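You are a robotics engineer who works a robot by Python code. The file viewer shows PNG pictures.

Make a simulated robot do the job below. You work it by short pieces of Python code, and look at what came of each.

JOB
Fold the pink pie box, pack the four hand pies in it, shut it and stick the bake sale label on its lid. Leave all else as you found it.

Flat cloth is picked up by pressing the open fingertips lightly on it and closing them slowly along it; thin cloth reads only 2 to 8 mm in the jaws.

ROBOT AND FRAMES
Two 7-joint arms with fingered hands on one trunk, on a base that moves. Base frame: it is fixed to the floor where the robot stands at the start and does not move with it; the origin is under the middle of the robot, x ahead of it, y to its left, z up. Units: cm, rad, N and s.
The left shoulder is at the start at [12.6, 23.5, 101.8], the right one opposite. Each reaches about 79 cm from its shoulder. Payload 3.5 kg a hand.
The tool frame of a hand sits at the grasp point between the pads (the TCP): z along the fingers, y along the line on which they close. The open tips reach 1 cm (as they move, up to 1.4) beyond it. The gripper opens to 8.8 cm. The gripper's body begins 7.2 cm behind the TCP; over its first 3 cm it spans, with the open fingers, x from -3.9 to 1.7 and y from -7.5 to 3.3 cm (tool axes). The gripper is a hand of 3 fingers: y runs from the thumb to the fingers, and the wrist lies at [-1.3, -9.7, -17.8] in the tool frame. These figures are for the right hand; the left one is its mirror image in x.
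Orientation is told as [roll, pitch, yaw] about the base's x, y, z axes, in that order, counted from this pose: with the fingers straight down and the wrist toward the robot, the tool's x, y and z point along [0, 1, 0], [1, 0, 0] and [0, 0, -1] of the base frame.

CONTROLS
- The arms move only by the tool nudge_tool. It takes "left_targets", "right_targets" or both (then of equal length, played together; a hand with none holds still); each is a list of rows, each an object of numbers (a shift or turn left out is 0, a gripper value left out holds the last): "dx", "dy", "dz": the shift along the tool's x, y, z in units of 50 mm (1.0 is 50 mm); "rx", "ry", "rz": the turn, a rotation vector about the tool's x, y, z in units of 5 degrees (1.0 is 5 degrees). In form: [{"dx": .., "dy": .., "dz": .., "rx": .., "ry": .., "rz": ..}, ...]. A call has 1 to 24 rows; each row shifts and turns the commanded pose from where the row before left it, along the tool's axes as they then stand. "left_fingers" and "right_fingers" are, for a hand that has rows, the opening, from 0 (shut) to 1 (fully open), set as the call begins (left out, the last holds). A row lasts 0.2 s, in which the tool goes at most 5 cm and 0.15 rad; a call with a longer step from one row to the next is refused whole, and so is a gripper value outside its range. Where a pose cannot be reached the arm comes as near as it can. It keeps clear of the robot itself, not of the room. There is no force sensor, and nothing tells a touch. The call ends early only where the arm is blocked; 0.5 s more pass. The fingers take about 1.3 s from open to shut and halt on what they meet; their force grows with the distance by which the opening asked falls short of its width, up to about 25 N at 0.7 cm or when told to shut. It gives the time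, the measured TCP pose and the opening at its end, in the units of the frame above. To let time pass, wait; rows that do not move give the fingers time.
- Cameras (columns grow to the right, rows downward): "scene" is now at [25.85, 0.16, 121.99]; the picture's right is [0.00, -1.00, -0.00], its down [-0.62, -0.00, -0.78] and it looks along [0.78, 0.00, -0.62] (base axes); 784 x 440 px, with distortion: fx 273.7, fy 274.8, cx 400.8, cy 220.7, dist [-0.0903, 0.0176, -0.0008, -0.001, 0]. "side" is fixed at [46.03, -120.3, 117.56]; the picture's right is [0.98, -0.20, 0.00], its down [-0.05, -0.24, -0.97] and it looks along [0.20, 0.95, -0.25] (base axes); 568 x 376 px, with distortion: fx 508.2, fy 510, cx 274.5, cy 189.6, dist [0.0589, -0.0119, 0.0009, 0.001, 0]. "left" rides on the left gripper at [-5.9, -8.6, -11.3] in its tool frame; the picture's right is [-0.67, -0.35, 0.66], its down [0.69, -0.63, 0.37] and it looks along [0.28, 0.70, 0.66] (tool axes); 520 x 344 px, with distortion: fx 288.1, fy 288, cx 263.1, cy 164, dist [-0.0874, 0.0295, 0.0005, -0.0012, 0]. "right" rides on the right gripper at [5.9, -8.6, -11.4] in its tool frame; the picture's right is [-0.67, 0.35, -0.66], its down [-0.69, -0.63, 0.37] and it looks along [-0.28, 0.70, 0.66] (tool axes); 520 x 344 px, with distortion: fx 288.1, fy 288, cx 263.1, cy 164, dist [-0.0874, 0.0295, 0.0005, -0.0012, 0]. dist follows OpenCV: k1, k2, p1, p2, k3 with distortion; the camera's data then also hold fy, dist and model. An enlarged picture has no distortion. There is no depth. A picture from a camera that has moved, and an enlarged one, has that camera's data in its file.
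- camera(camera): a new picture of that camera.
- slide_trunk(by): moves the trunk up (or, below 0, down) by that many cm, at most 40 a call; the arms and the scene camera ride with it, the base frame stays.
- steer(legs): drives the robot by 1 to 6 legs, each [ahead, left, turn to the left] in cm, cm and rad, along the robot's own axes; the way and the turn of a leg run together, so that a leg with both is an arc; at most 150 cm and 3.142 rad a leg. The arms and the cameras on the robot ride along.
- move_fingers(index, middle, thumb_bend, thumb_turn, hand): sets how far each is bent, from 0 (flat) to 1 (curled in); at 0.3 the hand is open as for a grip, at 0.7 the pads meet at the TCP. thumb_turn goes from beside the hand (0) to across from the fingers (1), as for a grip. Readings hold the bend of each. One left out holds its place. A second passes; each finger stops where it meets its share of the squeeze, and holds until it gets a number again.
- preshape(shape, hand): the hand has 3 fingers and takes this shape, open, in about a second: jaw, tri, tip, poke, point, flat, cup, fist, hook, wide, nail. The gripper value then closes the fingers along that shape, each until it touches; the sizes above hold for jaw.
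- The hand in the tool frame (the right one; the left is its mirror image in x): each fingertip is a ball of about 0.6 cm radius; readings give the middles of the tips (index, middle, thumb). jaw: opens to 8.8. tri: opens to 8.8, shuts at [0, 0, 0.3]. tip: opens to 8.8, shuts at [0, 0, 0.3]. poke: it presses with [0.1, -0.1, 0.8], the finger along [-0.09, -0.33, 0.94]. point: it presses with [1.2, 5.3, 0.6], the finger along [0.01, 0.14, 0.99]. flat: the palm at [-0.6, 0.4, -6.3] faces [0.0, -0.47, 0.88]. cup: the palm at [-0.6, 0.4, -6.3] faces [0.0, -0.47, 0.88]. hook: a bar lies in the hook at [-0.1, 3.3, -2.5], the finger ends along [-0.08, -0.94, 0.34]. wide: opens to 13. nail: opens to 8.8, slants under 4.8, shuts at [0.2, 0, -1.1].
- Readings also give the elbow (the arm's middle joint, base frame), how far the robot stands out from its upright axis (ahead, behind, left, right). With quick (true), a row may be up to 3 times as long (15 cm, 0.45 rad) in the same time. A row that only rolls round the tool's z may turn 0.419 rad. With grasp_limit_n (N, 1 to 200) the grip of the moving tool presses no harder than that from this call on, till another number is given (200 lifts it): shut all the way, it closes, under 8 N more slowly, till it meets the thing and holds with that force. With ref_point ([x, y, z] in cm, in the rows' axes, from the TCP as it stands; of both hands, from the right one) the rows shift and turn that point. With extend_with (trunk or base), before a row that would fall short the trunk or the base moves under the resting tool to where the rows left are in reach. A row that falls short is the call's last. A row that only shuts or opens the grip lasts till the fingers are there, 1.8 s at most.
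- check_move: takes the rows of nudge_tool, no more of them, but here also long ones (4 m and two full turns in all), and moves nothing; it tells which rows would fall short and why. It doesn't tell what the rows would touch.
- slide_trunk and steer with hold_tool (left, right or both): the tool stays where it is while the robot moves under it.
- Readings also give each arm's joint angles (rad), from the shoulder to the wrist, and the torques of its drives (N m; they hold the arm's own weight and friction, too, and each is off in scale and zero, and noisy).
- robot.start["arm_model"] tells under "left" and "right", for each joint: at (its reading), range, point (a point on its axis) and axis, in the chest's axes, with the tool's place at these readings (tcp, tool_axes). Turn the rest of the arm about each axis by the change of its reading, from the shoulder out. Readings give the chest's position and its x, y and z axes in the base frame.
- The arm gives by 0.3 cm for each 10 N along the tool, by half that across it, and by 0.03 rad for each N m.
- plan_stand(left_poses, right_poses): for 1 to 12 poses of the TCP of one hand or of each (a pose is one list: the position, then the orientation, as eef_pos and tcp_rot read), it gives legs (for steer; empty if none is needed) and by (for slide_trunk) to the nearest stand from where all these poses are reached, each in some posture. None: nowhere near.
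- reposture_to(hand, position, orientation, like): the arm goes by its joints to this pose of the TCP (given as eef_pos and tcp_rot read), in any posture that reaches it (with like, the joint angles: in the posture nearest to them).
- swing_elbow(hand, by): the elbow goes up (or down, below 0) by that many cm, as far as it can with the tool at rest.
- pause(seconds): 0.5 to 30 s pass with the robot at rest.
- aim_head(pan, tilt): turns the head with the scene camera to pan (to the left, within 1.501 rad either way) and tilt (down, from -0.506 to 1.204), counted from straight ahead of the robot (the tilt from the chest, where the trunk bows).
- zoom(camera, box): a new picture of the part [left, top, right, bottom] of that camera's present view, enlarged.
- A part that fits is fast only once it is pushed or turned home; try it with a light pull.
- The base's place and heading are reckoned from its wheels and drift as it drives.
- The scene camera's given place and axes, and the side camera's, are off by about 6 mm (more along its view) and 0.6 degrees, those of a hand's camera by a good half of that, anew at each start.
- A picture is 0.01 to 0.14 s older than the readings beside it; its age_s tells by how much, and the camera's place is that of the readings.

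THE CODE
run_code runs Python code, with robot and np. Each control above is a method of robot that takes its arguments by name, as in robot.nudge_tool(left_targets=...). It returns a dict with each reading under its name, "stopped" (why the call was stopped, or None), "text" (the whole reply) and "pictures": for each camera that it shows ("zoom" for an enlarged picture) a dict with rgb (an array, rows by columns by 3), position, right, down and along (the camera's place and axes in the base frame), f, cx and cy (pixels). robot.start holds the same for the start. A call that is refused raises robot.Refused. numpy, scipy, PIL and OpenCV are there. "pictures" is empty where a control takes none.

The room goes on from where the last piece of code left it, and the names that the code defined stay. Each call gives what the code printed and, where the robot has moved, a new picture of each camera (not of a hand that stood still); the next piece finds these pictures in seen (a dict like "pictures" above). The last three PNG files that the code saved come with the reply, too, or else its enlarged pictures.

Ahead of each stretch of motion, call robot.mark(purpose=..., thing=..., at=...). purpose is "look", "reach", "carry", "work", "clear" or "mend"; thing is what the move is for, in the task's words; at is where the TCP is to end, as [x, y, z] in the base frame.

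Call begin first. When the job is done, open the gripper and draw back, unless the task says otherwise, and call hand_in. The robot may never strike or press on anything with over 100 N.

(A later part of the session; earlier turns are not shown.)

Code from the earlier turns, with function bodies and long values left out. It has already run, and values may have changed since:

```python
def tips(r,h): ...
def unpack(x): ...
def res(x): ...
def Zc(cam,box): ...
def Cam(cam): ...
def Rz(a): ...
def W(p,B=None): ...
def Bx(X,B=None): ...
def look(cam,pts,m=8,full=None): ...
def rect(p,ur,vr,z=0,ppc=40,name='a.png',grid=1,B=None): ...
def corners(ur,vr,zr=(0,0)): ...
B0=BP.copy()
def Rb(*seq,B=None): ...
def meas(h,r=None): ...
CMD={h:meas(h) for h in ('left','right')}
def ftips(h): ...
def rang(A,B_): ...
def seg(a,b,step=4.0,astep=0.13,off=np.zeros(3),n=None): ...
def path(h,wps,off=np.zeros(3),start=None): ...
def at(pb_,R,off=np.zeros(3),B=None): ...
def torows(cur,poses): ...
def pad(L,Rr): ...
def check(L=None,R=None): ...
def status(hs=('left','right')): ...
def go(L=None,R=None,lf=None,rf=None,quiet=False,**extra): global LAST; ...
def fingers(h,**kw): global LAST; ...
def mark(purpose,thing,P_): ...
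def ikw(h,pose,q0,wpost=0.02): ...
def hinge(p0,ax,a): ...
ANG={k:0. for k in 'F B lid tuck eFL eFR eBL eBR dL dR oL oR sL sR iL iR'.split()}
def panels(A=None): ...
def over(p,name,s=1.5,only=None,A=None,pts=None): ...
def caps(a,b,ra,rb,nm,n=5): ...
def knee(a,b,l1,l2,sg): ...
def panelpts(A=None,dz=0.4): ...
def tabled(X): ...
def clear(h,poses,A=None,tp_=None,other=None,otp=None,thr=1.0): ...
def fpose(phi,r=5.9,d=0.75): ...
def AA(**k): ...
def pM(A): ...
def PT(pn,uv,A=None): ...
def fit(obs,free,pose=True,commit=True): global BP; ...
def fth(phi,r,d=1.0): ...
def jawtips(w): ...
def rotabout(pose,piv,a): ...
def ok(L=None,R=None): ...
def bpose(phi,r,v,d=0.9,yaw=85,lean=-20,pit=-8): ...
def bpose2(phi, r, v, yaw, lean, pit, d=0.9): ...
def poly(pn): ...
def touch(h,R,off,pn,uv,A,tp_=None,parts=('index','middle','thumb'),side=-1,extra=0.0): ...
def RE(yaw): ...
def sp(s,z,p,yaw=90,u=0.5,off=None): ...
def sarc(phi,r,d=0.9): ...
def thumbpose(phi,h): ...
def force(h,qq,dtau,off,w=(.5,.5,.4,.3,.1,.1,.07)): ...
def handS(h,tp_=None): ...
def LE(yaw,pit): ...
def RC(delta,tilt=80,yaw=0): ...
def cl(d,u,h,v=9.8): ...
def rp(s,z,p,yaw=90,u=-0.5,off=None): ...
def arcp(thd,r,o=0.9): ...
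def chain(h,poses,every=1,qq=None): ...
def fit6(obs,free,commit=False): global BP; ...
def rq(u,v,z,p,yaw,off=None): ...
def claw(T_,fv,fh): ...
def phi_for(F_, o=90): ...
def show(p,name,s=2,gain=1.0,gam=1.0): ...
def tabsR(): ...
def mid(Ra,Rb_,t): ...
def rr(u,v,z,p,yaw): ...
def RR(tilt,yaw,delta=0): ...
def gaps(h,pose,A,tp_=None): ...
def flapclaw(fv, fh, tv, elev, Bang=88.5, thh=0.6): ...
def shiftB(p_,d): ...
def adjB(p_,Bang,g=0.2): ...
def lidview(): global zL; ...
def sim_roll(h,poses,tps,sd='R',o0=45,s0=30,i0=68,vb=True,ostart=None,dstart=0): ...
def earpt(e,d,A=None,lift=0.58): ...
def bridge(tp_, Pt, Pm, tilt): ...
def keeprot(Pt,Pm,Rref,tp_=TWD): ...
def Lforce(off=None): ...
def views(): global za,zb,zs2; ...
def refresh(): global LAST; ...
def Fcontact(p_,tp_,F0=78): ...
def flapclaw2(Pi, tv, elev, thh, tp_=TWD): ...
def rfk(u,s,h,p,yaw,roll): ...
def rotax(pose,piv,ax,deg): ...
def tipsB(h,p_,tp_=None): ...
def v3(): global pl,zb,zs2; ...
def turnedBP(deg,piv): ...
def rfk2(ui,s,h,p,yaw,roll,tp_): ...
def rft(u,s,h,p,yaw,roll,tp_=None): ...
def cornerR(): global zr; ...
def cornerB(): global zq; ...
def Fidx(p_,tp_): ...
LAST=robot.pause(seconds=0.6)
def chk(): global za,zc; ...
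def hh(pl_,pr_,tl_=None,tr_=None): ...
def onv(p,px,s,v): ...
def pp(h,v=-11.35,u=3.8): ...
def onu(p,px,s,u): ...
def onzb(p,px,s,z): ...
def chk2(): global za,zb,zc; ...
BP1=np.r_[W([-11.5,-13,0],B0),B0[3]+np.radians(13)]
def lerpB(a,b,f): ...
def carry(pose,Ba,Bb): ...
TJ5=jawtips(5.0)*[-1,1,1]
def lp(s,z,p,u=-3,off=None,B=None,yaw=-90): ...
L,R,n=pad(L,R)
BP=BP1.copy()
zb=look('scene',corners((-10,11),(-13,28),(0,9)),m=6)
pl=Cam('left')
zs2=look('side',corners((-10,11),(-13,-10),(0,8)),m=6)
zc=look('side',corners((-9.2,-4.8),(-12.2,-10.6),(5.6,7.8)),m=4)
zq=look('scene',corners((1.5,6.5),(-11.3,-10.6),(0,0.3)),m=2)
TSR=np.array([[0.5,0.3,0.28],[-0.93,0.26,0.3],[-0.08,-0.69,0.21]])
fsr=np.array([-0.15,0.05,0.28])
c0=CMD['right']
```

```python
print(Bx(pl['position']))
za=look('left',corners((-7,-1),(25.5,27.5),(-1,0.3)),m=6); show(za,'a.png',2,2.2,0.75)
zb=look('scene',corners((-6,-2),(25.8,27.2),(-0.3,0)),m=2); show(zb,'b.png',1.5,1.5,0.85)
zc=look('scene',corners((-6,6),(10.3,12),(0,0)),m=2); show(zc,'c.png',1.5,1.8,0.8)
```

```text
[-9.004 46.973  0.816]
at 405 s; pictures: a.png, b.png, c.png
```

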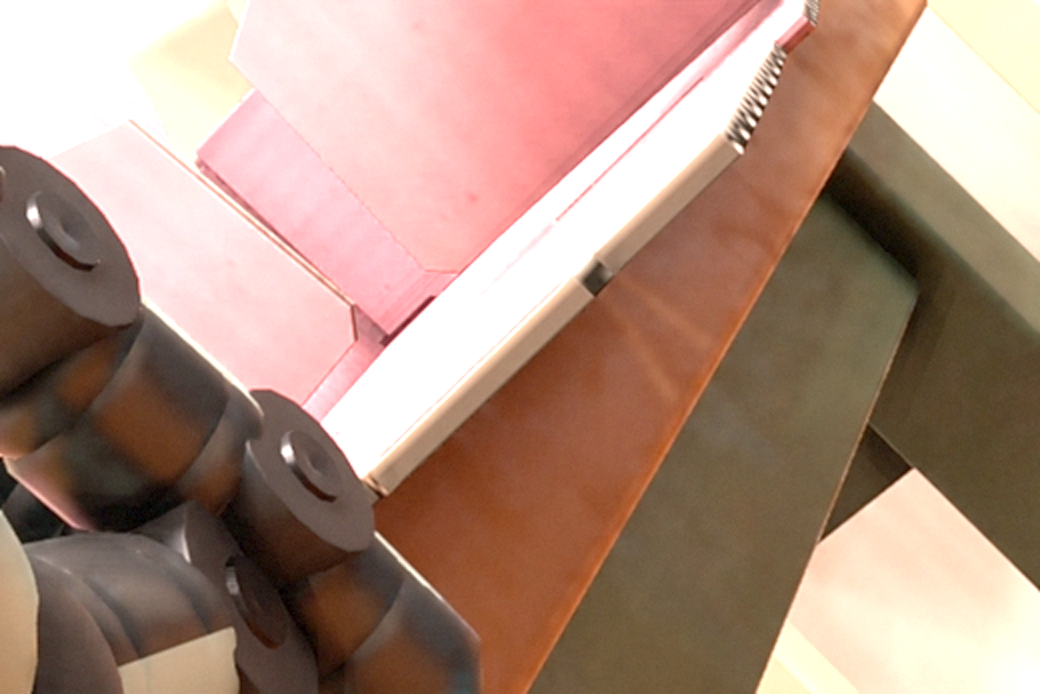

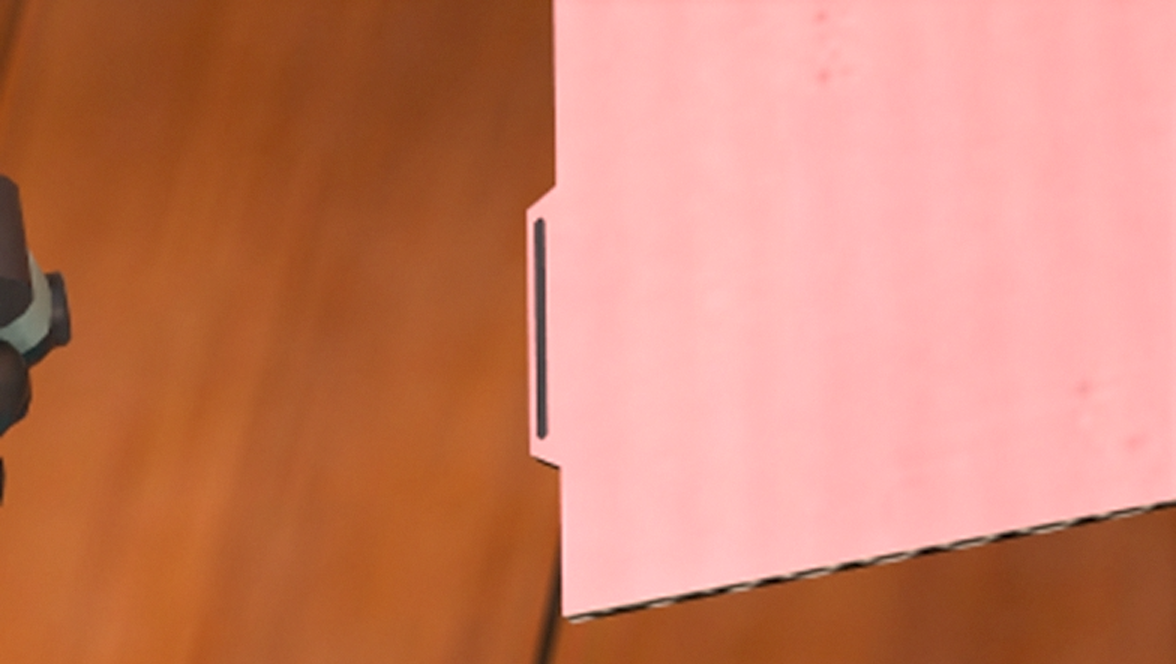

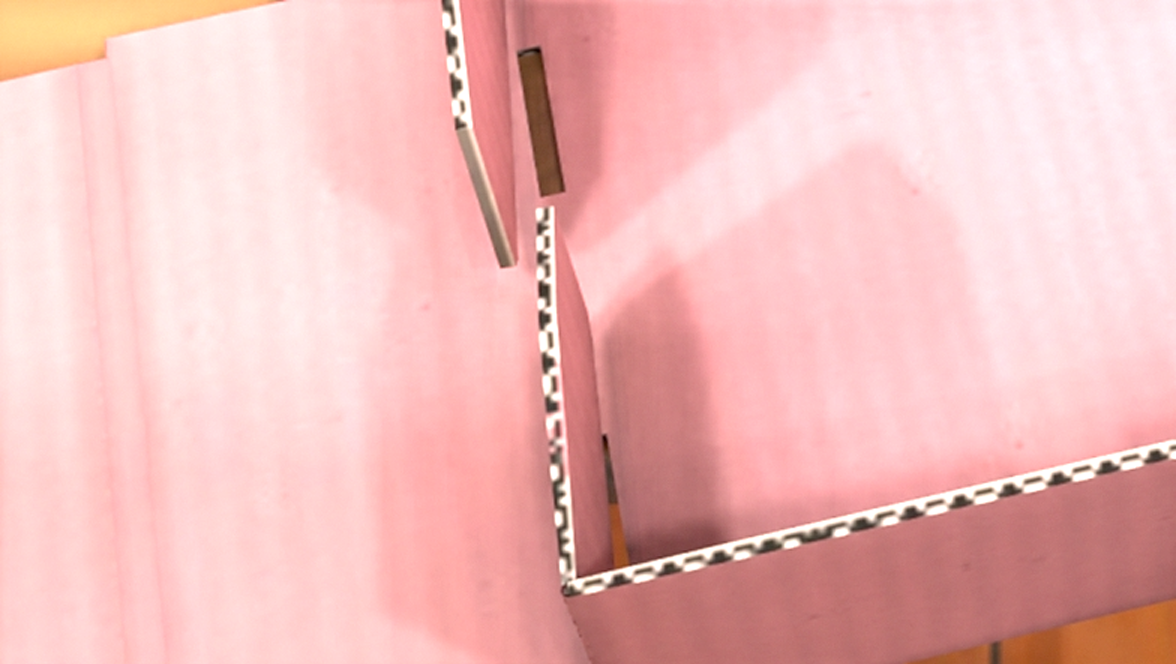

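```python
from scipy.optimize import minimize
def chainpts(x):
    a=np.radians(np.cumsum(x)); P_=[np.array([0,-0.15])]
    for l,t in zip((7.13,0.67,6.88),a): P_.append(P_[-1]+l*np.array([-np.cos(t),np.sin(t)]))
    return np.array(P_),a
def sd2(x,X,rad):
    P_,a=chainpts(x); best=np.full(len(X),9.); seg_=np.zeros(len(X),int); tt=np.zeros(len(X)); sg=np.ones(len(X))
    for j in range(3):
        d=P_[j+1]-P_[j]; l=np.linalg.norm(d); d=d/l; n=np.array([-np.sin(a[j]),-np.cos(a[j])])
        t=np.clip((X-P_[j])@d,0,l); e=X-P_[j]-t[:,None]*d; dist=np.linalg.norm(e,axis=1)
        sgn=np.where((e@n<0)&~((j==2)&(t>=l))&~((j==0)&(t<=0)),-1,1)
        m=dist<best; best[m]=dist[m]; seg_[m]=j; tt[m]=t[m]; sg[m]=sgn[m]
    return best*sg-rad-0.15,seg_,tt
def qs(poses,tps,kap=1.0,x0=(0,0,0),vb=True,mx=None):
    x=np.array(x0,float); mx=x.copy() if mx is None else np.array(mx,float); k=np.array([1.06,kap,1]); out=[]
    if not isinstance(tps,list): tps=[tps]*len(poses)
    for n_,(p_,tp_) in enumerate(zip(poses,tps)):
        S,rad,nm=handS('left',tp_); X=Bx(p_[0]+S@p_[1].T); m=(np.abs(X[:,0])<7.8)&np.isin(nm,['thumb','index','middle','palm']); nm=np.array(nm)[m]; rad=rad[m]; X2=np.c_[11.82-X[m,1],X[m,2]]
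        def E(y):
            e=np.where(y>mx,0.465*0.5*(y*y-mx*mx)+0.5*(0.465*mx)**2,0.5*(y-0.535*mx)**2)
            return (k*e).sum()/1000
        r=minimize(E,x+[1,1,1],method='SLSQP',bounds=[(0,90),(0,130),(0,150)],constraints=[{'type':'ineq','fun':lambda y: sd2(y,X2,rad)[0]}],options=dict(maxiter=80,ftol=1e-7))
        x=r.x; mx=np.maximum(mx,x); g,sg,tt=sd2(x,X2,rad); c={}
        for j in np.where(g<0.05)[0]: c[str(nm[j])+'/'+'osi'[sg[j]]]=(round(float(tt[j]),1),round(float(g[j]),2))
        A=dict(ANG,oL=x[0],sL=x[1],iL=x[2]); out.append(A); T_=Bx(p_[0]+np.array(tp_)@p_[1].T)
        if vb: print(n_,'th',(round(11.82-T_[2,1],1),round(T_[2,2],1)),'fi',(round(11.82-T_[1,1],1),round(T_[1,2],1)),'o,phi',round(x[0]),round(x[1]+x[2]),c,{a:b for a,b in gaps('left',p_,A,tp_).items() if not a.endswith(('/oL','/sL','/iL'))})
    return out
np.set_printoptions(legacy='1.25')
tl5=TJ5[2]
WP=[(lp(-12.8,-1.6,50),2),(lp(-12.2,3.4,55),1.8),(lp(-9.9,7.0,60),1.8),(lp(-9.0,3.8,62,off=tl5),1.8),(lp(-4.2,5.0,62,off=tl5),1.6),(lp(-0.9,5.8,58,off=tl5),1.3),(lp(-0.85,5.6,30,off=tl5),1.5),(lp(-0.85,4.5,3,off=tl5),1.5)]
LR=path('left',WP[1:],off=tl5,start=WP[0][0]); print(len(LR))
for kap in (1,2): qs(LR,TJ5,kap); print()
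```

```text
24
0 th (-16.5, -4.7) fi (-12.6, 0.1) o,phi 8 0 {'index/i': (5.9, -0.43), 'middle/i': (5.8, -0.54)} {'flange/table': 1.93, 'middle/table': 2.01, 'wrist/table': 2.4}
1 th (-16.2, -3.2) fi (-12.4, 1.8) o,phi 14 0 {'index/i': (5.3, -0.0), 'middle/i': (5.3, -0.07)} {'flange/table': 2.19}
2 th (-15.9, -1.6) fi (-12.2, 3.4) o,phi 18 0 {'index/i': (4.9, -0.25), 'middle/i': (4.9, -0.27)} {}
3 th (-14.9, -0.5) fi (-11.5, 4.6) o,phi 18 17 {'index/i': (4.6, -0.11), 'middle/i': (4.6, -0.11)} {}
4 th (-14.0, 0.6) fi (-10.7, 5.8) o,phi 22 12 {'index/i': (4.5, -1.05), 'middle/i': (4.5, -1.04)} {}
5 th (-13.1, 1.7) fi (-9.9, 7.0) o,phi 21 46 {'index/i': (5.0, 0.0), 'middle/i': (5.0, 0.03)} {}
6 th (-11.7, 2.4) fi (-8.6, 7.8) o,phi 32 39 {'index/i': (4.1, 0.0), 'middle/i': (4.2, 0.03)} {}
7 th (-10.4, 3.1) fi (-7.3, 8.5) o,phi 38 43 {'index/i': (3.8, 0.0), 'middle/i': (3.8, 0.04)} {}
8 th (-9.0, 3.8) fi (-6.0, 9.2) o,phi 44 48 {'index/i': (3.7, -0.0), 'middle/i': (3.8, 0.05)} {}
9 th (-7.8, 4.1) fi (-4.8, 9.5) o,phi 50 53 {'index/i': (3.5, -0.0), 'middle/i': (3.5, 0.05)} {}
10 th (-6.6, 4.4) fi (-3.6, 9.8) o,phi 54 59 {'index/i': (3.5, 0.0), 'middle/i': (3.5, 0.05)} {}
11 th (-5.4, 4.7) fi (-2.4, 10.1) o,phi 53 72 {'index/i': (4.2, 0.0), 'middle/i': (4.2, 0.05)} {}
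12 th (-4.2, 5.0) fi (-1.2, 10.4) o,phi 58 74 {'index/i': (4.5, -0.0), 'middle/i': (4.5, 0.05), 'thumb/o': (6.6, 0.0)} {}
13 th (-3.1, 5.3) fi (0.0, 10.6) o,phi 68 68 {'index/i': (4.3, 0.0), 'middle/i': (4.3, 0.05), 'thumb/o': (6.2, -0.0)} {}
14 th (-2.0, 5.5) fi (1.2, 10.8) o,phi 79 58 {'index/i': (4.1, 0.0), 'middle/i': (4.1, 0.05), 'thumb/o': (6.0, 0.0)} {}
15 th (-0.9, 5.8) fi (2.5, 11.0) o,phi 90 45 {'index/i': (4.0, -0.0), 'middle/i': (4.0, 0.05), 'thumb/o': (6.0, 0.0)} {}
16 th (-0.9, 5.8) fi (3.1, 10.5) o,phi 90 55 {'index/i': (4.0, -0.0), 'middle/i': (4.0, 0.05), 'thumb/o': (5.9, 0.0)} {}
17 th (-0.9, 5.7) fi (3.7, 9.9) o,phi 90 65 {'index/i': (4.0, 0.0), 'middle/i': (4.0, 0.05), 'thumb/o': (5.9, -0.0)} {}
18 th (-0.9, 5.6) fi (4.1, 9.3) o,phi 90 75 {'index/i': (4.1, -0.0), 'middle/i': (4.1, 0.05), 'thumb/o': (5.8, 0.0)} {}
19 th (-0.9, 5.6) fi (4.6, 8.6) o,phi 90 85 {'index/i': (4.2, -0.0), 'middle/i': (4.2, 0.05), 'thumb/o': (5.7, -0.0)} {}
20 th (-0.9, 5.3) fi (4.9, 7.7) o,phi 90 96 {'index/i': (4.3, 0.0), 'middle/i': (4.3, 0.04), 'thumb/o': (5.5, 0.0)} {}
21 th (-0.9, 5.0) fi (5.1, 6.7) o,phi 90 107 {'index/i': (4.6, -0.0), 'middle/i': (4.5, 0.04), 'thumb/o': (5.2, -0.0)} {}
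22 th (-0.9, 4.8) fi (5.3, 5.7) o,phi 90 117 {'index/i': (4.9, -0.0), 'middle/i': (4.9, 0.04), 'thumb/o': (4.9, 0.0)} {}
23 th (-0.9, 4.5) fi (5.3, 4.7) o,phi 90 126 {'index/i': (5.3, 0.0), 'middle/i': (5.3, 0.04), 'thumb/o': (4.7, 0.0)} {}

0 th (-16.5, -4.7) fi (-12.6, 0.1) o,phi 8 0 {'index/i': (5.9, -0.43), 'middle/i': (5.8, -0.54)} {'flange/table': 1.93, 'middle/table': 2.01, 'wrist/table': 2.4}
1 th (-16.2, -3.2) fi (-12.4, 1.8) o,phi 14 0 {'index/i': (5.3, -0.0), 'middle/i': (5.3, -0.07)} {'flange/table': 2.19}
2 th (-15.9, -1.6) fi (-12.2, 3.4) o,phi 18 0 {'index/i': (4.9, -0.25), 'middle/i': (4.9, -0.27)} {}
3 th (-14.9, -0.5) fi (-11.5, 4.6) o,phi 18 17 {'index/i': (4.6, -0.11), 'middle/i': (4.6, -0.11)} {}
4 th (-14.0, 0.6) fi (-10.7, 5.8) o,phi 22 12 {'index/i': (4.5, -1.05), 'middle/i': (4.5, -1.04)} {}
5 th (-13.1, 1.7) fi (-9.9, 7.0) o,phi 30 24 {'index/i': (4.4, 0.0), 'middle/i': (4.5, 0.02)} {}
6 th (-11.7, 2.4) fi (-8.6, 7.8) o,phi 37 26 {'index/i': (3.9, 0.0), 'middle/i': (3.9, 0.03)} {}
7 th (-10.4, 3.1) fi (-7.3, 8.5) o,phi 44 29 {'index/i': (3.5, 0.0), 'middle/i': (3.5, 0.03)} {}
8 th (-9.0, 3.8) fi (-6.0, 9.2) o,phi 50 32 {'index/i': (3.4, -0.0), 'middle/i': (3.4, 0.04)} {}
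9 th (-7.8, 4.1) fi (-4.8, 9.5) o,phi 57 33 {'index/i': (3.0, 0.0), 'middle/i': (3.0, 0.04)} {}
10 th (-6.6, 4.4) fi (-3.6, 9.8) o,phi 64 35 {'index/i': (2.8, 0.0), 'middle/i': (2.8, 0.05)} {}
11 th (-5.4, 4.7) fi (-2.4, 10.1) o,phi 70 39 {'index/i': (2.8, 0.0), 'middle/i': (2.8, 0.05)} {}
12 th (-4.2, 5.0) fi (-1.2, 10.4) o,phi 74 44 {'index/i': (3.0, 0.0), 'middle/i': (3.0, 0.05)} {}
13 th (-3.1, 5.3) fi (0.0, 10.6) o,phi 76 55 {'index/i': (3.6, 0.0), 'middle/i': (3.5, 0.05)} {}
14 th (-2.0, 5.5) fi (1.2, 10.8) o,phi 79 59 {'index/i': (4.1, -0.0), 'middle/i': (4.1, 0.05), 'thumb/o': (6.0, -0.0)} {}
15 th (-0.9, 5.8) fi (2.5, 11.0) o,phi 90 46 {'index/i': (4.1, -0.0), 'middle/i': (4.0, 0.05), 'thumb/o': (6.0, 0.0)} {}
16 th (-0.9, 5.8) fi (3.1, 10.5) o,phi 90 56 {'index/i': (4.0, 0.0), 'middle/i': (4.0, 0.05), 'thumb/o': (5.9, 0.0)} {}
17 th (-0.9, 5.7) fi (3.7, 9.9) o,phi 90 67 {'index/i': (4.1, -0.0), 'middle/i': (4.1, 0.05), 'thumb/o': (5.9, -0.0)} {}
18 th (-0.9, 5.6) fi (4.1, 9.3) o,phi 90 76 {'index/i': (4.2, -0.0), 'middle/i': (4.2, 0.05), 'thumb/o': (5.8, -0.0)} {}
19 th (-0.9, 5.6) fi (4.6, 8.6) o,phi 90 86 {'index/i': (4.3, -0.0), 'middle/i': (4.3, 0.04), 'thumb/o': (5.7, -0.0)} {}
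20 th (-0.9, 5.3) fi (4.9, 7.7) o,phi 90 98 {'index/i': (4.5, -0.0), 'middle/i': (4.4, 0.04), 'thumb/o': (5.5, 0.0)} {}
21 th (-0.9, 5.0) fi (5.1, 6.7) o,phi 90 109 {'index/i': (4.7, -0.0), 'middle/i': (4.7, 0.04), 'thumb/o': (5.2, -0.0)} {}
22 th (-0.9, 4.8) fi (5.3, 5.7) o,phi 90 119 {'index/i': (5.1, -0.0), 'middle/i': (5.1, 0.04), 'thumb/o': (4.9, 0.0)} {}
23 th (-0.9, 4.5) fi (5.3, 4.7) o,phi 90 127 {'index/i': (5.6, -0.0), 'middle/i': (5.6, 0.04), 'thumb/o': (4.7, 0.0)} {}
at 405 s; pictures: none, as the robot has not moved
```

```python
c0=CMD['right']; TR=ftips('right')
ra=shiftB(c0,[0,-0.22,1.0]); rb=shiftB(c0,[0,-0.22,5.0])
RF=Rb('y',-4,'z',88)
def pf(h,u=0.8,v=-3.0): return at([u,v,h],RF,fsr)
Ra=path('right',[(ra,1.0),(rb,2.0)])
rc=at([-1.5,-6.0,9.6],Rb('x',-4,'y',-4,'z',100),fsr)
Rb_=path('right',[(rc,2.0),(pf(6.0),2.0),(pf(1.6),2.2)],start=rb)
for p_ in Ra: print(Bx(p_[0]).round(1),gaps('right',p_,ANG,TR))
for i,p_ in enumerate(Rb_):
    f_=min(1,(i+1)*0.2/1.3); tp_=TR*(1-f_)+TSR*f_
    print(i,Bx(p_[0]).round(1),gaps('right',p_,ANG,tp_))
Rc_=path('right',[(pf(0.05),0.55)],start=pf(1.6))
La=path('left',[(lp(-17,-1.2,49),1.5),(lp(-15,-1.8,50),1.0),(WP[0][0],1.1)])
for p_ in La: print(Bx(p_[0]).round(1),gaps('left',p_,ANG,TJ5))
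print(len(Ra),len(Rb_),len(La))
ok(La,Ra+Rb_+Rc_); ok(La+LR); chain('left',La+LR,3); chain('right',Ra+Rb_,3)
```

```text
[ -4.2 -12.2   4.7] {'thumb/oR': 0.23, 'middle/iR': 0.64, 'index/F': 0.8, 'thumb/sR': 0.91, 'middle/F': 1.3, 'middle/sR': 1.41}
[ -4.2 -12.3   5.2] {'thumb/oR': 0.35, 'middle/iR': 0.54, 'index/F': 0.86, 'thumb/sR': 0.96, 'middle/sR': 1.1, 'middle/F': 1.52}
[ -4.2 -12.3   7.2] {'thumb/sR': 0.25, 'middle/sR': 0.36, 'index/F': 1.25}
[ -4.2 -12.3   9.2] {'middle/iR': 1.53}
0 [ -3.6 -10.7   9.3] {'thumb/iR': 1.46}
1 [-2.9 -9.2  9.5] {}
2 [-2.3 -7.6  9.7] {}
3 [-1.7 -6.1  9.9] {}
4 [-0.9 -5.1  8.7] {}
5 [-0.1 -4.1  7.5] {}
6 [ 0.6 -3.1  6.3] {}
7 [ 0.6 -3.1  4.1] {}
8 [ 0.6 -3.1  1.9] {'thumb/base': 0.92, 'middle/base': 1.03, 'index/base': 1.06, 'thumb/table': 1.22, 'middle/table': 1.32, 'index/table': 1.35}
[-3.2 32.3 -1.3] {}
[-3.2 31.8 -2.2] {}
[-3.2 31.3 -3.1] {}
[-3.2 30.6 -3.3] {'index/iL': 1.34, 'middle/iL': 1.34, 'flange/table': 2.43}
[-3.2 29.9 -3.5] {'index/iL': 0.87, 'middle/iL': 0.88, 'flange/table': 2.24}
[-3.2 29.3 -3.8] {'index/iL': 0.44, 'middle/iL': 0.44, 'flange/table': 2.07}
[-3.2 28.5 -3.7] {'index/iL': -0.15, 'middle/iL': -0.07, 'flange/table': 1.91, 'middle/table': 2.35}
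[-3.2 27.8 -3.6] {'index/iL': -0.33, 'middle/iL': -0.3, 'flange/table': 1.75, 'middle/table': 2.19, 'wrist/table': 2.42}
[-3.2 27.1 -3.6] {'middle/iL': -0.37, 'index/iL': -0.32, 'flange/table': 1.59, 'middle/table': 2.02, 'wrist/table': 2.26}
4 9 9
check n=16: every row is in reach
check n=33: every row is in reach
0 [ 0.33  1.28 -1.15  1.43 -0.27  1.4   0.16] 0.0 0.0
3 [ 0.34  1.19 -1.16  1.37 -0.28  1.4   0.15] 0.0 0.0
6 [ 0.35  1.16 -1.16  1.38 -0.27  1.35  0.16] 0.0 0.0
9 [ 0.35  1.17 -1.15  1.46 -0.23  1.3   0.19] 0.0 0.0
12 [ 0.34  1.23 -1.1   1.59 -0.17  1.3   0.19] 0.0 0.0
15 [ 0.35  1.23 -1.08  1.69 -0.11  1.24  0.21] 0.0 0.0
18 [ 0.39  1.19 -1.07  1.76 -0.05  1.1   0.25] 0.0 0.0
21 [ 0.43  1.14 -1.07  1.81 -0.01  0.97  0.29] 0.0 0.0
24 [ 0.5   1.11 -1.09  1.89  0.05  0.75  0.38] 0.0 0.0
27 [ 0.81  1.22 -1.34  2.08  0.12  0.26  0.7 ] 0.0 0.0
30 [ 1.35  1.15 -1.82  2.15  0.34 -0.11  0.91] 0.0 0.0
32 [ 1.65  0.98 -2.07  2.13  0.57 -0.27  0.98] 0.0 0.0
0 [ 1.84  0.85 -2.31  1.76 -0.38  0.68  0.54] 0.0 0.0
3 [ 1.96  0.91 -2.34  1.83 -0.39  0.73  0.57] 0.0 0.0
6 [ 1.95  0.81 -2.29  1.77 -0.19  0.66  0.84] 0.0 0.0
9 [ 1.89  0.69 -2.26  1.68 -0.02  0.54  1.03] 0.0 0.0
12 [ 1.75  0.6  -2.23  1.55  0.01  0.48  1.04] 0.0 0.0
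at 405 s; pictures: scene, side
```

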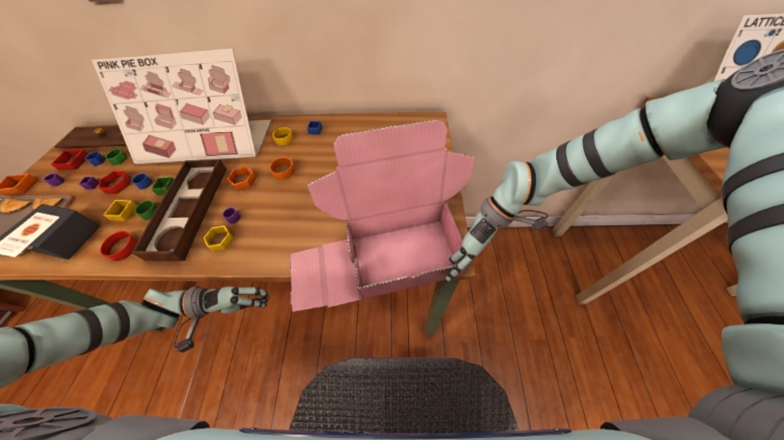

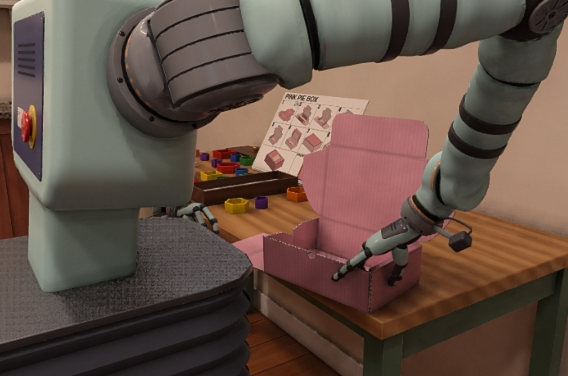

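```python
mark('reach','left side flap of the pie box',lp(-12.9,-2.5,52)[0])
LAST=robot.preshape(shape='jaw',hand='left')
La=path('left',[(lp(-17,-1.6,50),1.0),(lp(-15,-2.6,52),0.8),(lp(-12.9,-2.5,52),0.6)])
print(len(La))
if go(La[:4],Ra,lf=0.57,quiet=True):
    Rr_=Rb_+Rc_
    go(La[4:],Rr_,rf=0.0)
zb=look('scene',corners((-10,11),(-13,30),(0,9)),m=6); over(zb,'a.png',1.6,pts=np.vstack([tips(LAST,'right'),tips(LAST,'left')]))
zr=Cam('right'); over(zr,'b.png',2)
```

```text
11
t 410.1
left tcp [-3.29 27.14 -4.49] err [-0.11  0.05  0.06] [0.1 0.1 0.3] w 5.21 bend [0.47, 0.47, 0.46, 0.99]
   tips [[-3.83, 24.92, -2.29], [-2.33, 25.01, -2.32], [-3.27, 28.84, -7.22]] tq [5.5, 9.42, 3.22, 0.94, 0.29, 0.41, 0.16] q [0.36, 1.12, -1.18, 1.36, -0.25, 1.37, 0.13] elb [-16.  55.  23.]
right tcp [ 0.74 -3.1   1.18] err [ 0.09 -0.03  0.85] [-0.1 -0.2 -0.1] w 0.0 bend [0.67, 0.71, 0.7, 1.0]
   tips [[0.26, -2.41, 0.8], [1.66, -2.82, 0.77], [0.71, -3.32, 0.93]] tq [4.44, -0.17, -0.1, -0.52, -0.41, -1.12, -0.29] q [1.73, 0.6, -2.22, 1.55, -0.0, 0.46, 1.05] elb [-12. -26.  40.]
at 410 s; pictures: scene, right, left, side, a.png, b.png
```

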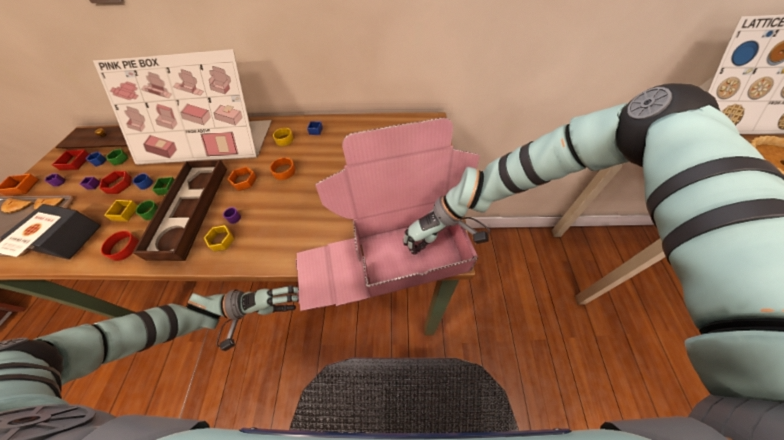

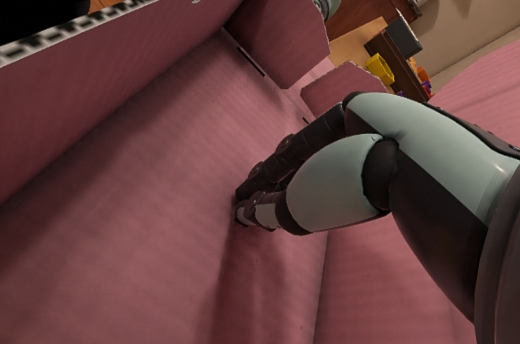

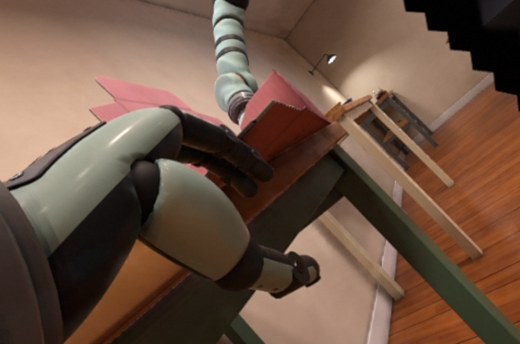

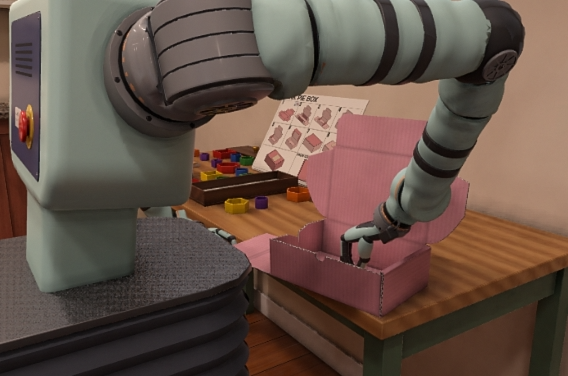

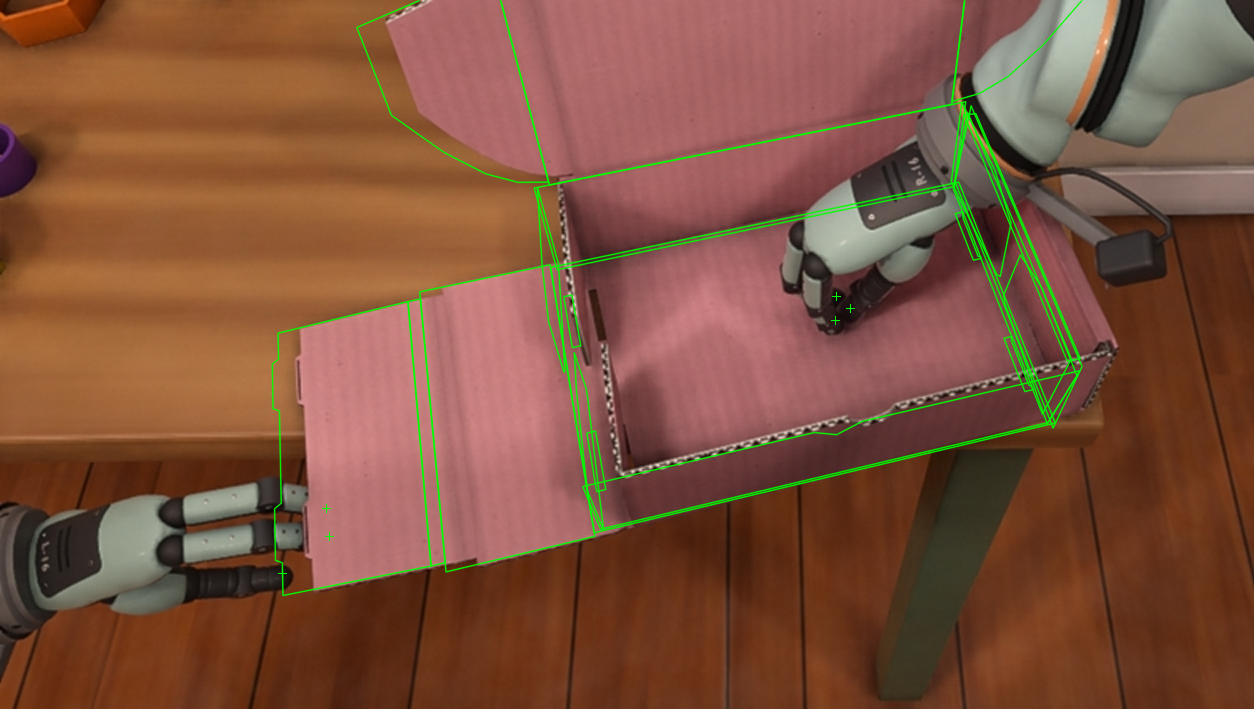

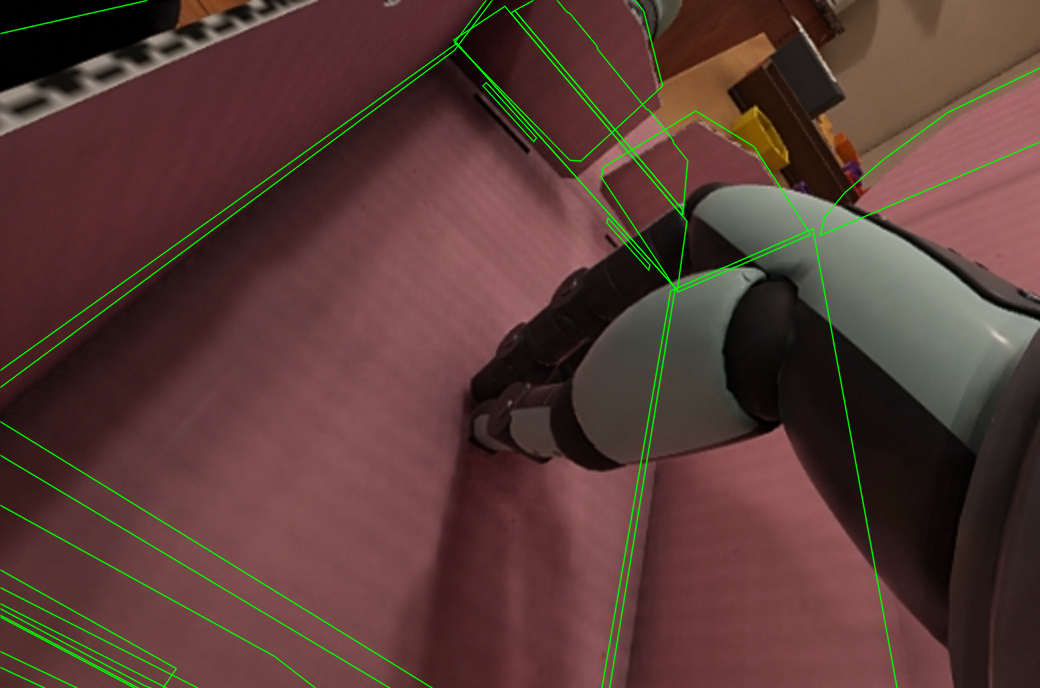

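```python
BPold=BP.copy()
obs=[(zb,1.6,[('iL',(7.08,26.5),(301,328)),('iL',(-7.08,26.5),(315,588)),('oL',(-7.8,18.95),(476,558)),('oL',(7.8,18.95),(441,289)),('F',(-14.75,11.5,-0.15),(622,473)),('F',(-14.75,-11.5,-0.15),(1110,346)),('B',(14.72,11.5,-0.15),(562,183)),('base',(5.62,11.38),(589,291)),('base',(2.47,10.93),(607,339))])]
fit(obs,['F','B','oL'])
print(Bx(BP[:3],BPold),np.degrees(BP[3]-BPold[3]))
over(zb,'a.png',1.6); status()
zs2=look('side',corners((-10,11),(-13,13),(0,8)),m=6); over(zs2,'c.png',2,only=['F','B','iR','oR'])
pl=Cam('left'); over(pl,'b.png',2,only=['iL','oL','F'],pts=tips(LAST,'left'))
```

```text
pose in T [-10.83 -14.39   0.  ] rot 14.4 {'F': 88.3, 'B': 86.7, 'oL': 2.3} res [0.07 0.05 0.33 0.22 0.08 0.14 0.11 0.08 0.05]
[ 0.339 -1.509  0.   ] 1.363161244241413
left tcp [-2.95 28.72 -4.49] err [-0.11  0.05  0.06] [0.1 0.1 0.3] w 5.21 bend [0.47, 0.47, 0.46, 0.99]
   tips [[-3.54, 26.52, -2.29], [-2.04, 26.57, -2.32], [-2.88, 30.42, -7.22]] tq [5.5, 9.42, 3.22, 0.94, 0.29, 0.41, 0.16] q [0.36, 1.12, -1.18, 1.36, -0.25, 1.37, 0.13] elb [-15.  57.  23.]
right tcp [ 0.36 -1.6   1.18] err [ 0.09 -0.04  0.85] [-0.1 -0.2 -0.1] w 0.0 bend [0.67, 0.71, 0.7, 1.0]
   tips [[-0.1, -0.9, 0.8], [1.29, -1.34, 0.77], [0.33, -1.82, 0.93]] tq [4.44, -0.17, -0.1, -0.52, -0.41, -1.12, -0.29] q [1.73, 0.6, -2.22, 1.55, -0.0, 0.46, 1.05] elb [-13. -24.  40.]
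at 410 s; pictures: a.png, c.png, b.png
```

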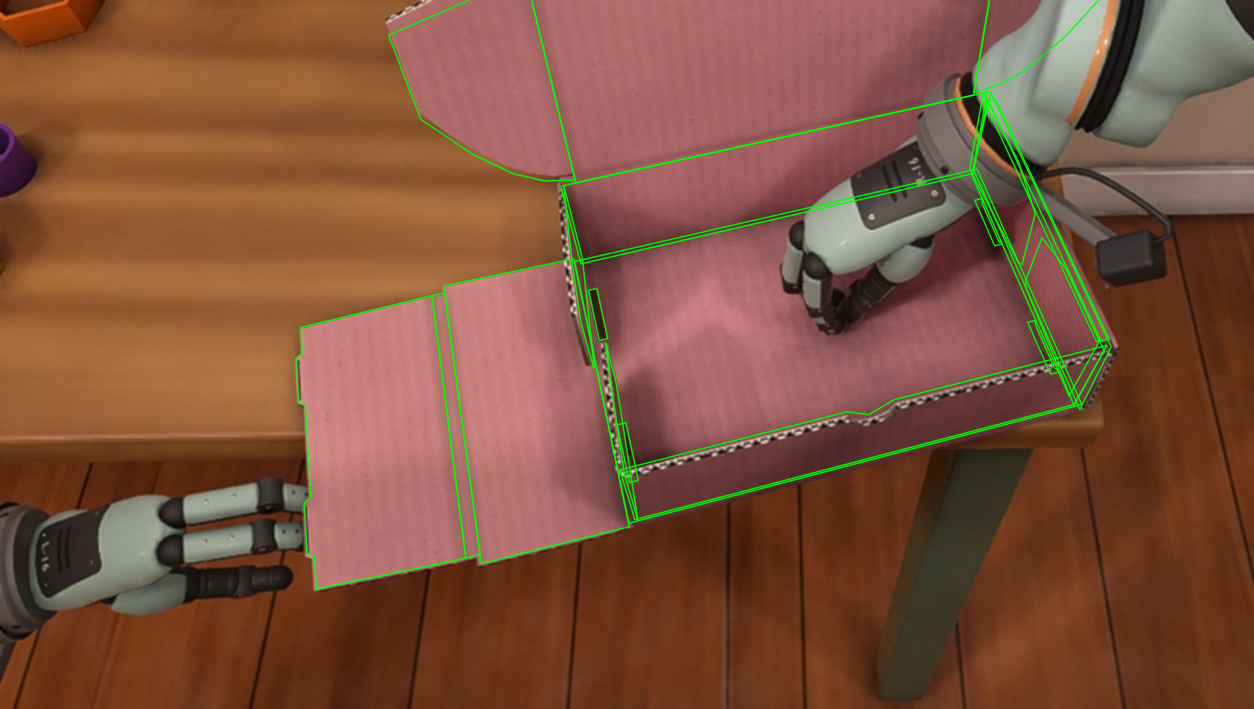

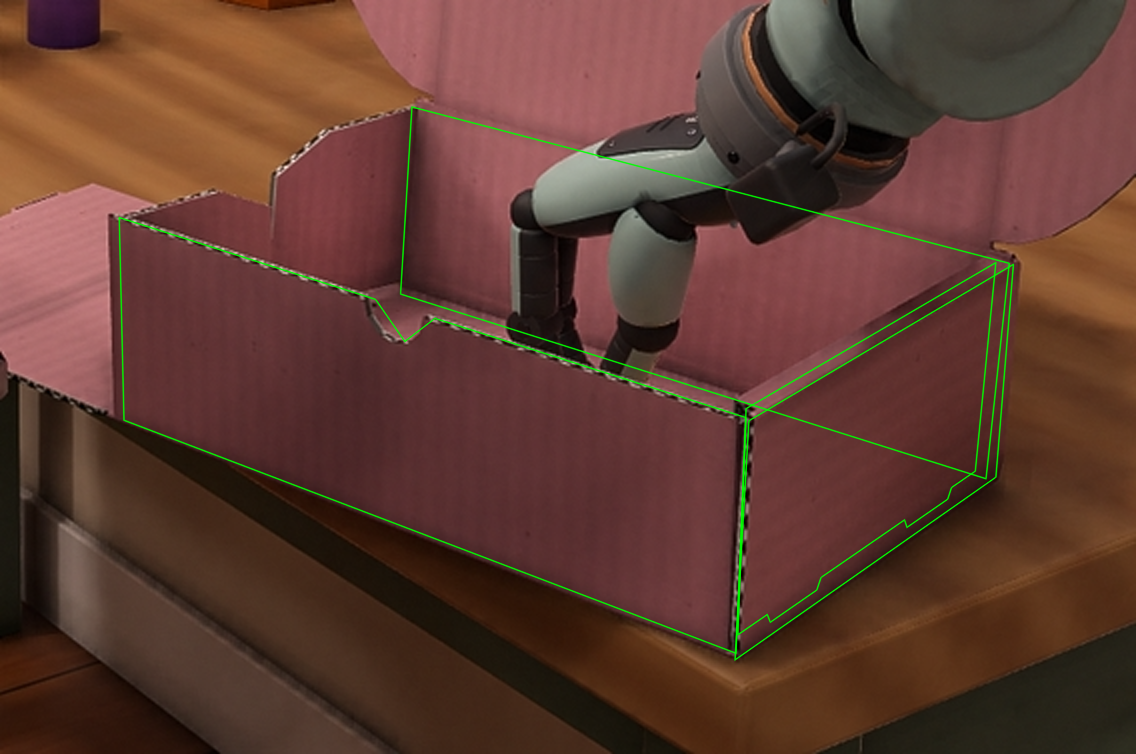

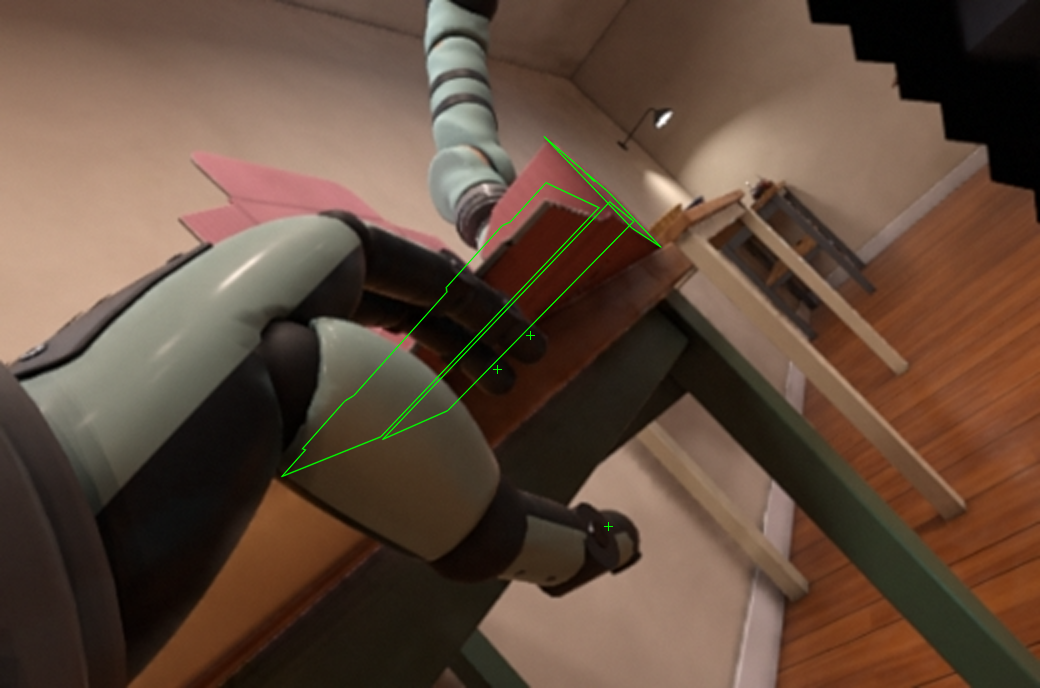

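```python
ANG['oL']=0.0
obs2_=obs+[(zs2,2,[('F',(-14.75,11.6,-0.3),(110,215)),('F',(-14.75,-11.5,-0.15),(741,404)),('oR',(-7.8,-18.95,-0.3),(752,408)),('B',(14.72,-11.5,-0.15),(1013,256)),('B',(14.72,11.5,-0.15),(416,100))])]
fit(obs2_,['F','B'])
print(Bx(BP[:3],BPold),np.degrees(BP[3]-BPold[3])); status()
WP=[(lp(-12.8,-2.2,52),0.8),(lp(-12.1,3.4,55),1.6),(lp(-9.9,7.0,60),1.8),(lp(-9.0,3.8,62,off=tl5),1.8),(lp(-4.2,5.0,62,off=tl5),1.6),(lp(-1.0,5.8,58,off=tl5),1.2),(lp(-0.9,5.6,30,off=tl5),1.5),(lp(-0.9,4.5,3,off=tl5),1.5)]
TL=ftips('left'); print(TL)
LR=path('left',WP,off=tl5); print(len(LR))
AS=qs(LR[3:],TL,1.5)
for A_,p_ in zip(AS[12:],LR[15:]): print({k:v for k,v in gaps('right',meas('right'),A_).items() if 'L' in k},hh(p_,meas('right'),TL))
```

```text
pose in T [-10.75 -14.3    0.  ] rot 14.2 {'F': 88.1, 'B': 86.5} res [0.11 0.12 0.27 0.19 0.21 0.22 0.21 0.2  0.16 0.08 0.36 0.38 0.15 0.16]
[ 0.441 -1.436  0.   ] 1.23119691383927
left tcp [-3.12 28.65 -4.49] err [-0.11  0.05  0.06] [0.1 0.1 0.3] w 5.21 bend [0.47, 0.47, 0.46, 0.99]
   tips [[-3.7, 26.44, -2.29], [-2.2, 26.5, -2.32], [-3.06, 30.35, -7.22]] tq [5.5, 9.42, 3.22, 0.94, 0.29, 0.41, 0.16] q [0.36, 1.12, -1.18, 1.36, -0.25, 1.37, 0.13] elb [-15.  57.  23.]
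right tcp [ 0.26 -1.67  1.18] err [ 0.09 -0.04  0.85] [-0.1 -0.2 -0.1] w 0.0 bend [0.67, 0.71, 0.7, 1.0]
   tips [[-0.2, -0.97, 0.8], [1.19, -1.41, 0.77], [0.23, -1.89, 0.93]] tq [4.44, -0.17, -0.1, -0.52, -0.41, -1.12, -0.29] q [1.73, 0.6, -2.22, 1.55, -0.0, 0.46, 1.05] elb [-13. -24.  40.]
[[-0.55  3.1   0.39]
 [ 0.95  3.03  0.34]
 [ 0.04 -3.2   0.35]]
28
0 th (-16.6, -5.6) fi (-12.9, -0.7) o,phi 10 9 {'middle/i': (6.9, 0.0)} {'flange/table': 1.65, 'middle/table': 1.71, 'wrist/table': 2.43}
1 th (-16.4, -4.3) fi (-12.7, 0.7) o,phi 12 12 {'middle/i': (6.9, 0.0)} {'middle/table': 1.89, 'flange/table': 1.95}
2 th (-16.1, -2.9) fi (-12.5, 2.1) o,phi 15 14 {'middle/i': (6.9, 0.0)} {'flange/table': 2.23}
3 th (-15.9, -1.6) fi (-12.3, 3.5) o,phi 18 16 {'middle/i': (6.9, 0.0)} {}
4 th (-15.0, -0.5) fi (-11.6, 4.7) o,phi 22 19 {'middle/i': (6.9, 0.0)} {}
5 th (-14.1, 0.6) fi (-10.9, 5.9) o,phi 25 23 {'middle/i': (6.9, 0.0)} {}
6 th (-13.3, 1.7) fi (-10.2, 7.1) o,phi 30 23 {'index/i': (4.7, 0.0), 'middle/i': (5.5, 0.04)} {}
7 th (-11.9, 2.4) fi (-8.8, 7.8) o,phi 37 25 {'index/i': (4.1, 0.0)} {}
8 th (-10.5, 3.1) fi (-7.5, 8.6) o,phi 43 29 {'index/i': (3.8, 0.0)} {}
9 th (-9.2, 3.8) fi (-6.2, 9.3) o,phi 49 33 {'index/i': (3.6, 0.0)} {}
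10 th (-8.0, 4.1) fi (-5.0, 9.6) o,phi 55 36 {'index/i': (3.3, 0.0)} {}
11 th (-6.8, 4.4) fi (-3.8, 9.9) o,phi 61 40 {'index/i': (3.1, 0.0)} {}
12 th (-5.6, 4.7) fi (-2.6, 10.2) o,phi 66 45 {'index/i': (3.2, 0.0)} {}
13 th (-4.4, 5.0) fi (-1.4, 10.5) o,phi 67 56 {'index/i': (3.7, 0.0), 'middle/i': (3.6, 0.04)} {}
14 th (-3.3, 5.3) fi (-0.2, 10.7) o,phi 66 68 {'index/i': (4.5, -0.0), 'middle/i': (4.4, 0.03), 'thumb/o': (6.3, -0.0)} {}
15 th (-2.2, 5.5) fi (0.9, 10.9) o,phi 77 59 {'index/i': (4.3, 0.0), 'middle/i': (4.2, 0.03), 'thumb/o': (6.0, 0.0)} {}
16 th (-1.2, 5.8) fi (2.1, 11.1) o,phi 87 47 {'index/i': (4.2, -0.0), 'middle/i': (4.1, 0.03), 'thumb/o': (6.0, -0.0)} {}
17 th (-1.1, 5.8) fi (2.8, 10.6) o,phi 87 56 {'index/i': (4.2, 0.0), 'middle/i': (4.1, 0.03), 'thumb/o': (6.0, -0.0)} {}
18 th (-1.1, 5.7) fi (3.4, 10.1) o,phi 88 66 {'index/i': (4.2, -0.0), 'middle/i': (4.1, 0.03), 'thumb/o': (5.9, -0.0)} {}
19 th (-1.1, 5.7) fi (3.9, 9.5) o,phi 88 76 {'index/i': (4.3, -0.0), 'middle/i': (4.2, 0.02), 'thumb/o': (5.9, 0.0)} {}
20 th (-1.0, 5.7) fi (4.4, 8.8) o,phi 88 85 {'index/i': (4.4, -0.0), 'middle/i': (4.3, 0.02), 'thumb/o': (5.9, 0.0)} {}
21 th (-1.0, 5.4) fi (4.7, 7.9) o,phi 88 96 {'index/i': (4.5, -0.0), 'middle/i': (4.5, 0.01), 'thumb/o': (5.6, 0.0)} {}
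22 th (-1.0, 5.2) fi (5.0, 6.9) o,phi 88 107 {'index/i': (4.8, -0.0), 'middle/i': (4.7, 0.01), 'thumb/o': (5.3, -0.0)} {}
23 th (-1.0, 4.9) fi (5.1, 6.0) o,phi 88 117 {'index/i': (5.1, -0.0), 'middle/i': (5.0, 0.0), 'thumb/o': (5.1, 0.0)} {}
24 th (-1.0, 4.6) fi (5.2, 5.0) o,phi 88 126 {'index/i': (5.5, 0.0), 'middle/i': (5.5, 0.0), 'thumb/o': (4.8, 0.0)} {}
{} (13.13, 'middle', 'palm')
{} (12.01, 'middle', 'palm')
{} (10.9, 'middle', 'palm')
{} (9.81, 'middle', 'palm')
{} (8.75, 'middle', 'palm')
{} (7.99, 'middle', 'palm')
{} (7.27, 'middle', 'palm')
{} (6.62, 'middle', 'palm')
{} (6.06, 'middle', 'palm')
{} (5.63, 'middle', 'index')
{} (5.13, 'middle', 'index')
{} (4.45, 'middle', 'palm')
{} (3.63, 'middle', 'palm')
at 410 s; pictures: none, as the robot has not moved
```

```python
WP[0]=(lp(-12.9,-2.9,52),1.0)
L=path('left',WP[:5],off=tl5); print(len(L))
mark('work','left side flap of the pie box',L[-1][0])
go(L)
def v4(A=None):
    global zb,zs2,zr
    zb=look('scene',corners((-10,11),(-4,27),(0,12)),m=6); over(zb,'a.png',1.6,A=A,pts=tips(LAST,'left'))
    zr=Zc('right',[150,0,450,198]); over(zr,'b.png',2,A=A,pts=tips(LAST,'left'))
    zs2=look('side',corners((-10,10),(4,22),(0,13)),m=4); over(zs2,'c.png',2,A=A,only=['F','oL','sL','iL','eFL','eBL'],pts=tips(LAST,'left'))
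v4(AS[13])
```

```text
16
t 414.6
left tcp [-3.24 15.11  7.95] err [-0.24  0.13 -0.04] [0.  0.  0.3] w 5.17 bend [0.46, 0.48, 0.46, 0.99]
   tips [[-3.65, 13.19, 10.64], [-2.28, 13.39, 10.47], [-3.2, 16.3, 4.96]] tq [6.23, 7.76, 4.33, 2.63, 0.25, 0.43, 0.14] q [0.42, 1.11, -1.06, 1.85, 0.03, 0.89, 0.28] elb [-14.  56.  24.]
right tcp [ 0.29 -1.45  0.97] err [0.12 0.18 0.64] [ 0.1 -0.  -0. ] w 0.0 bend [0.72, 0.73, 0.7, 1.0]
   tips [[-0.21, -1.33, 0.88], [1.18, -1.58, 0.81], [0.46, -0.75, 1.06]] tq [5.27, 2.63, -0.78, -0.75, -0.57, -0.87, -0.2] q [1.72, 0.6, -2.22, 1.54, -0.0, 0.46, 1.05] elb [-13. -25.  41.]
at 415 s; pictures: scene, left, side, a.png, b.png, c.png
```

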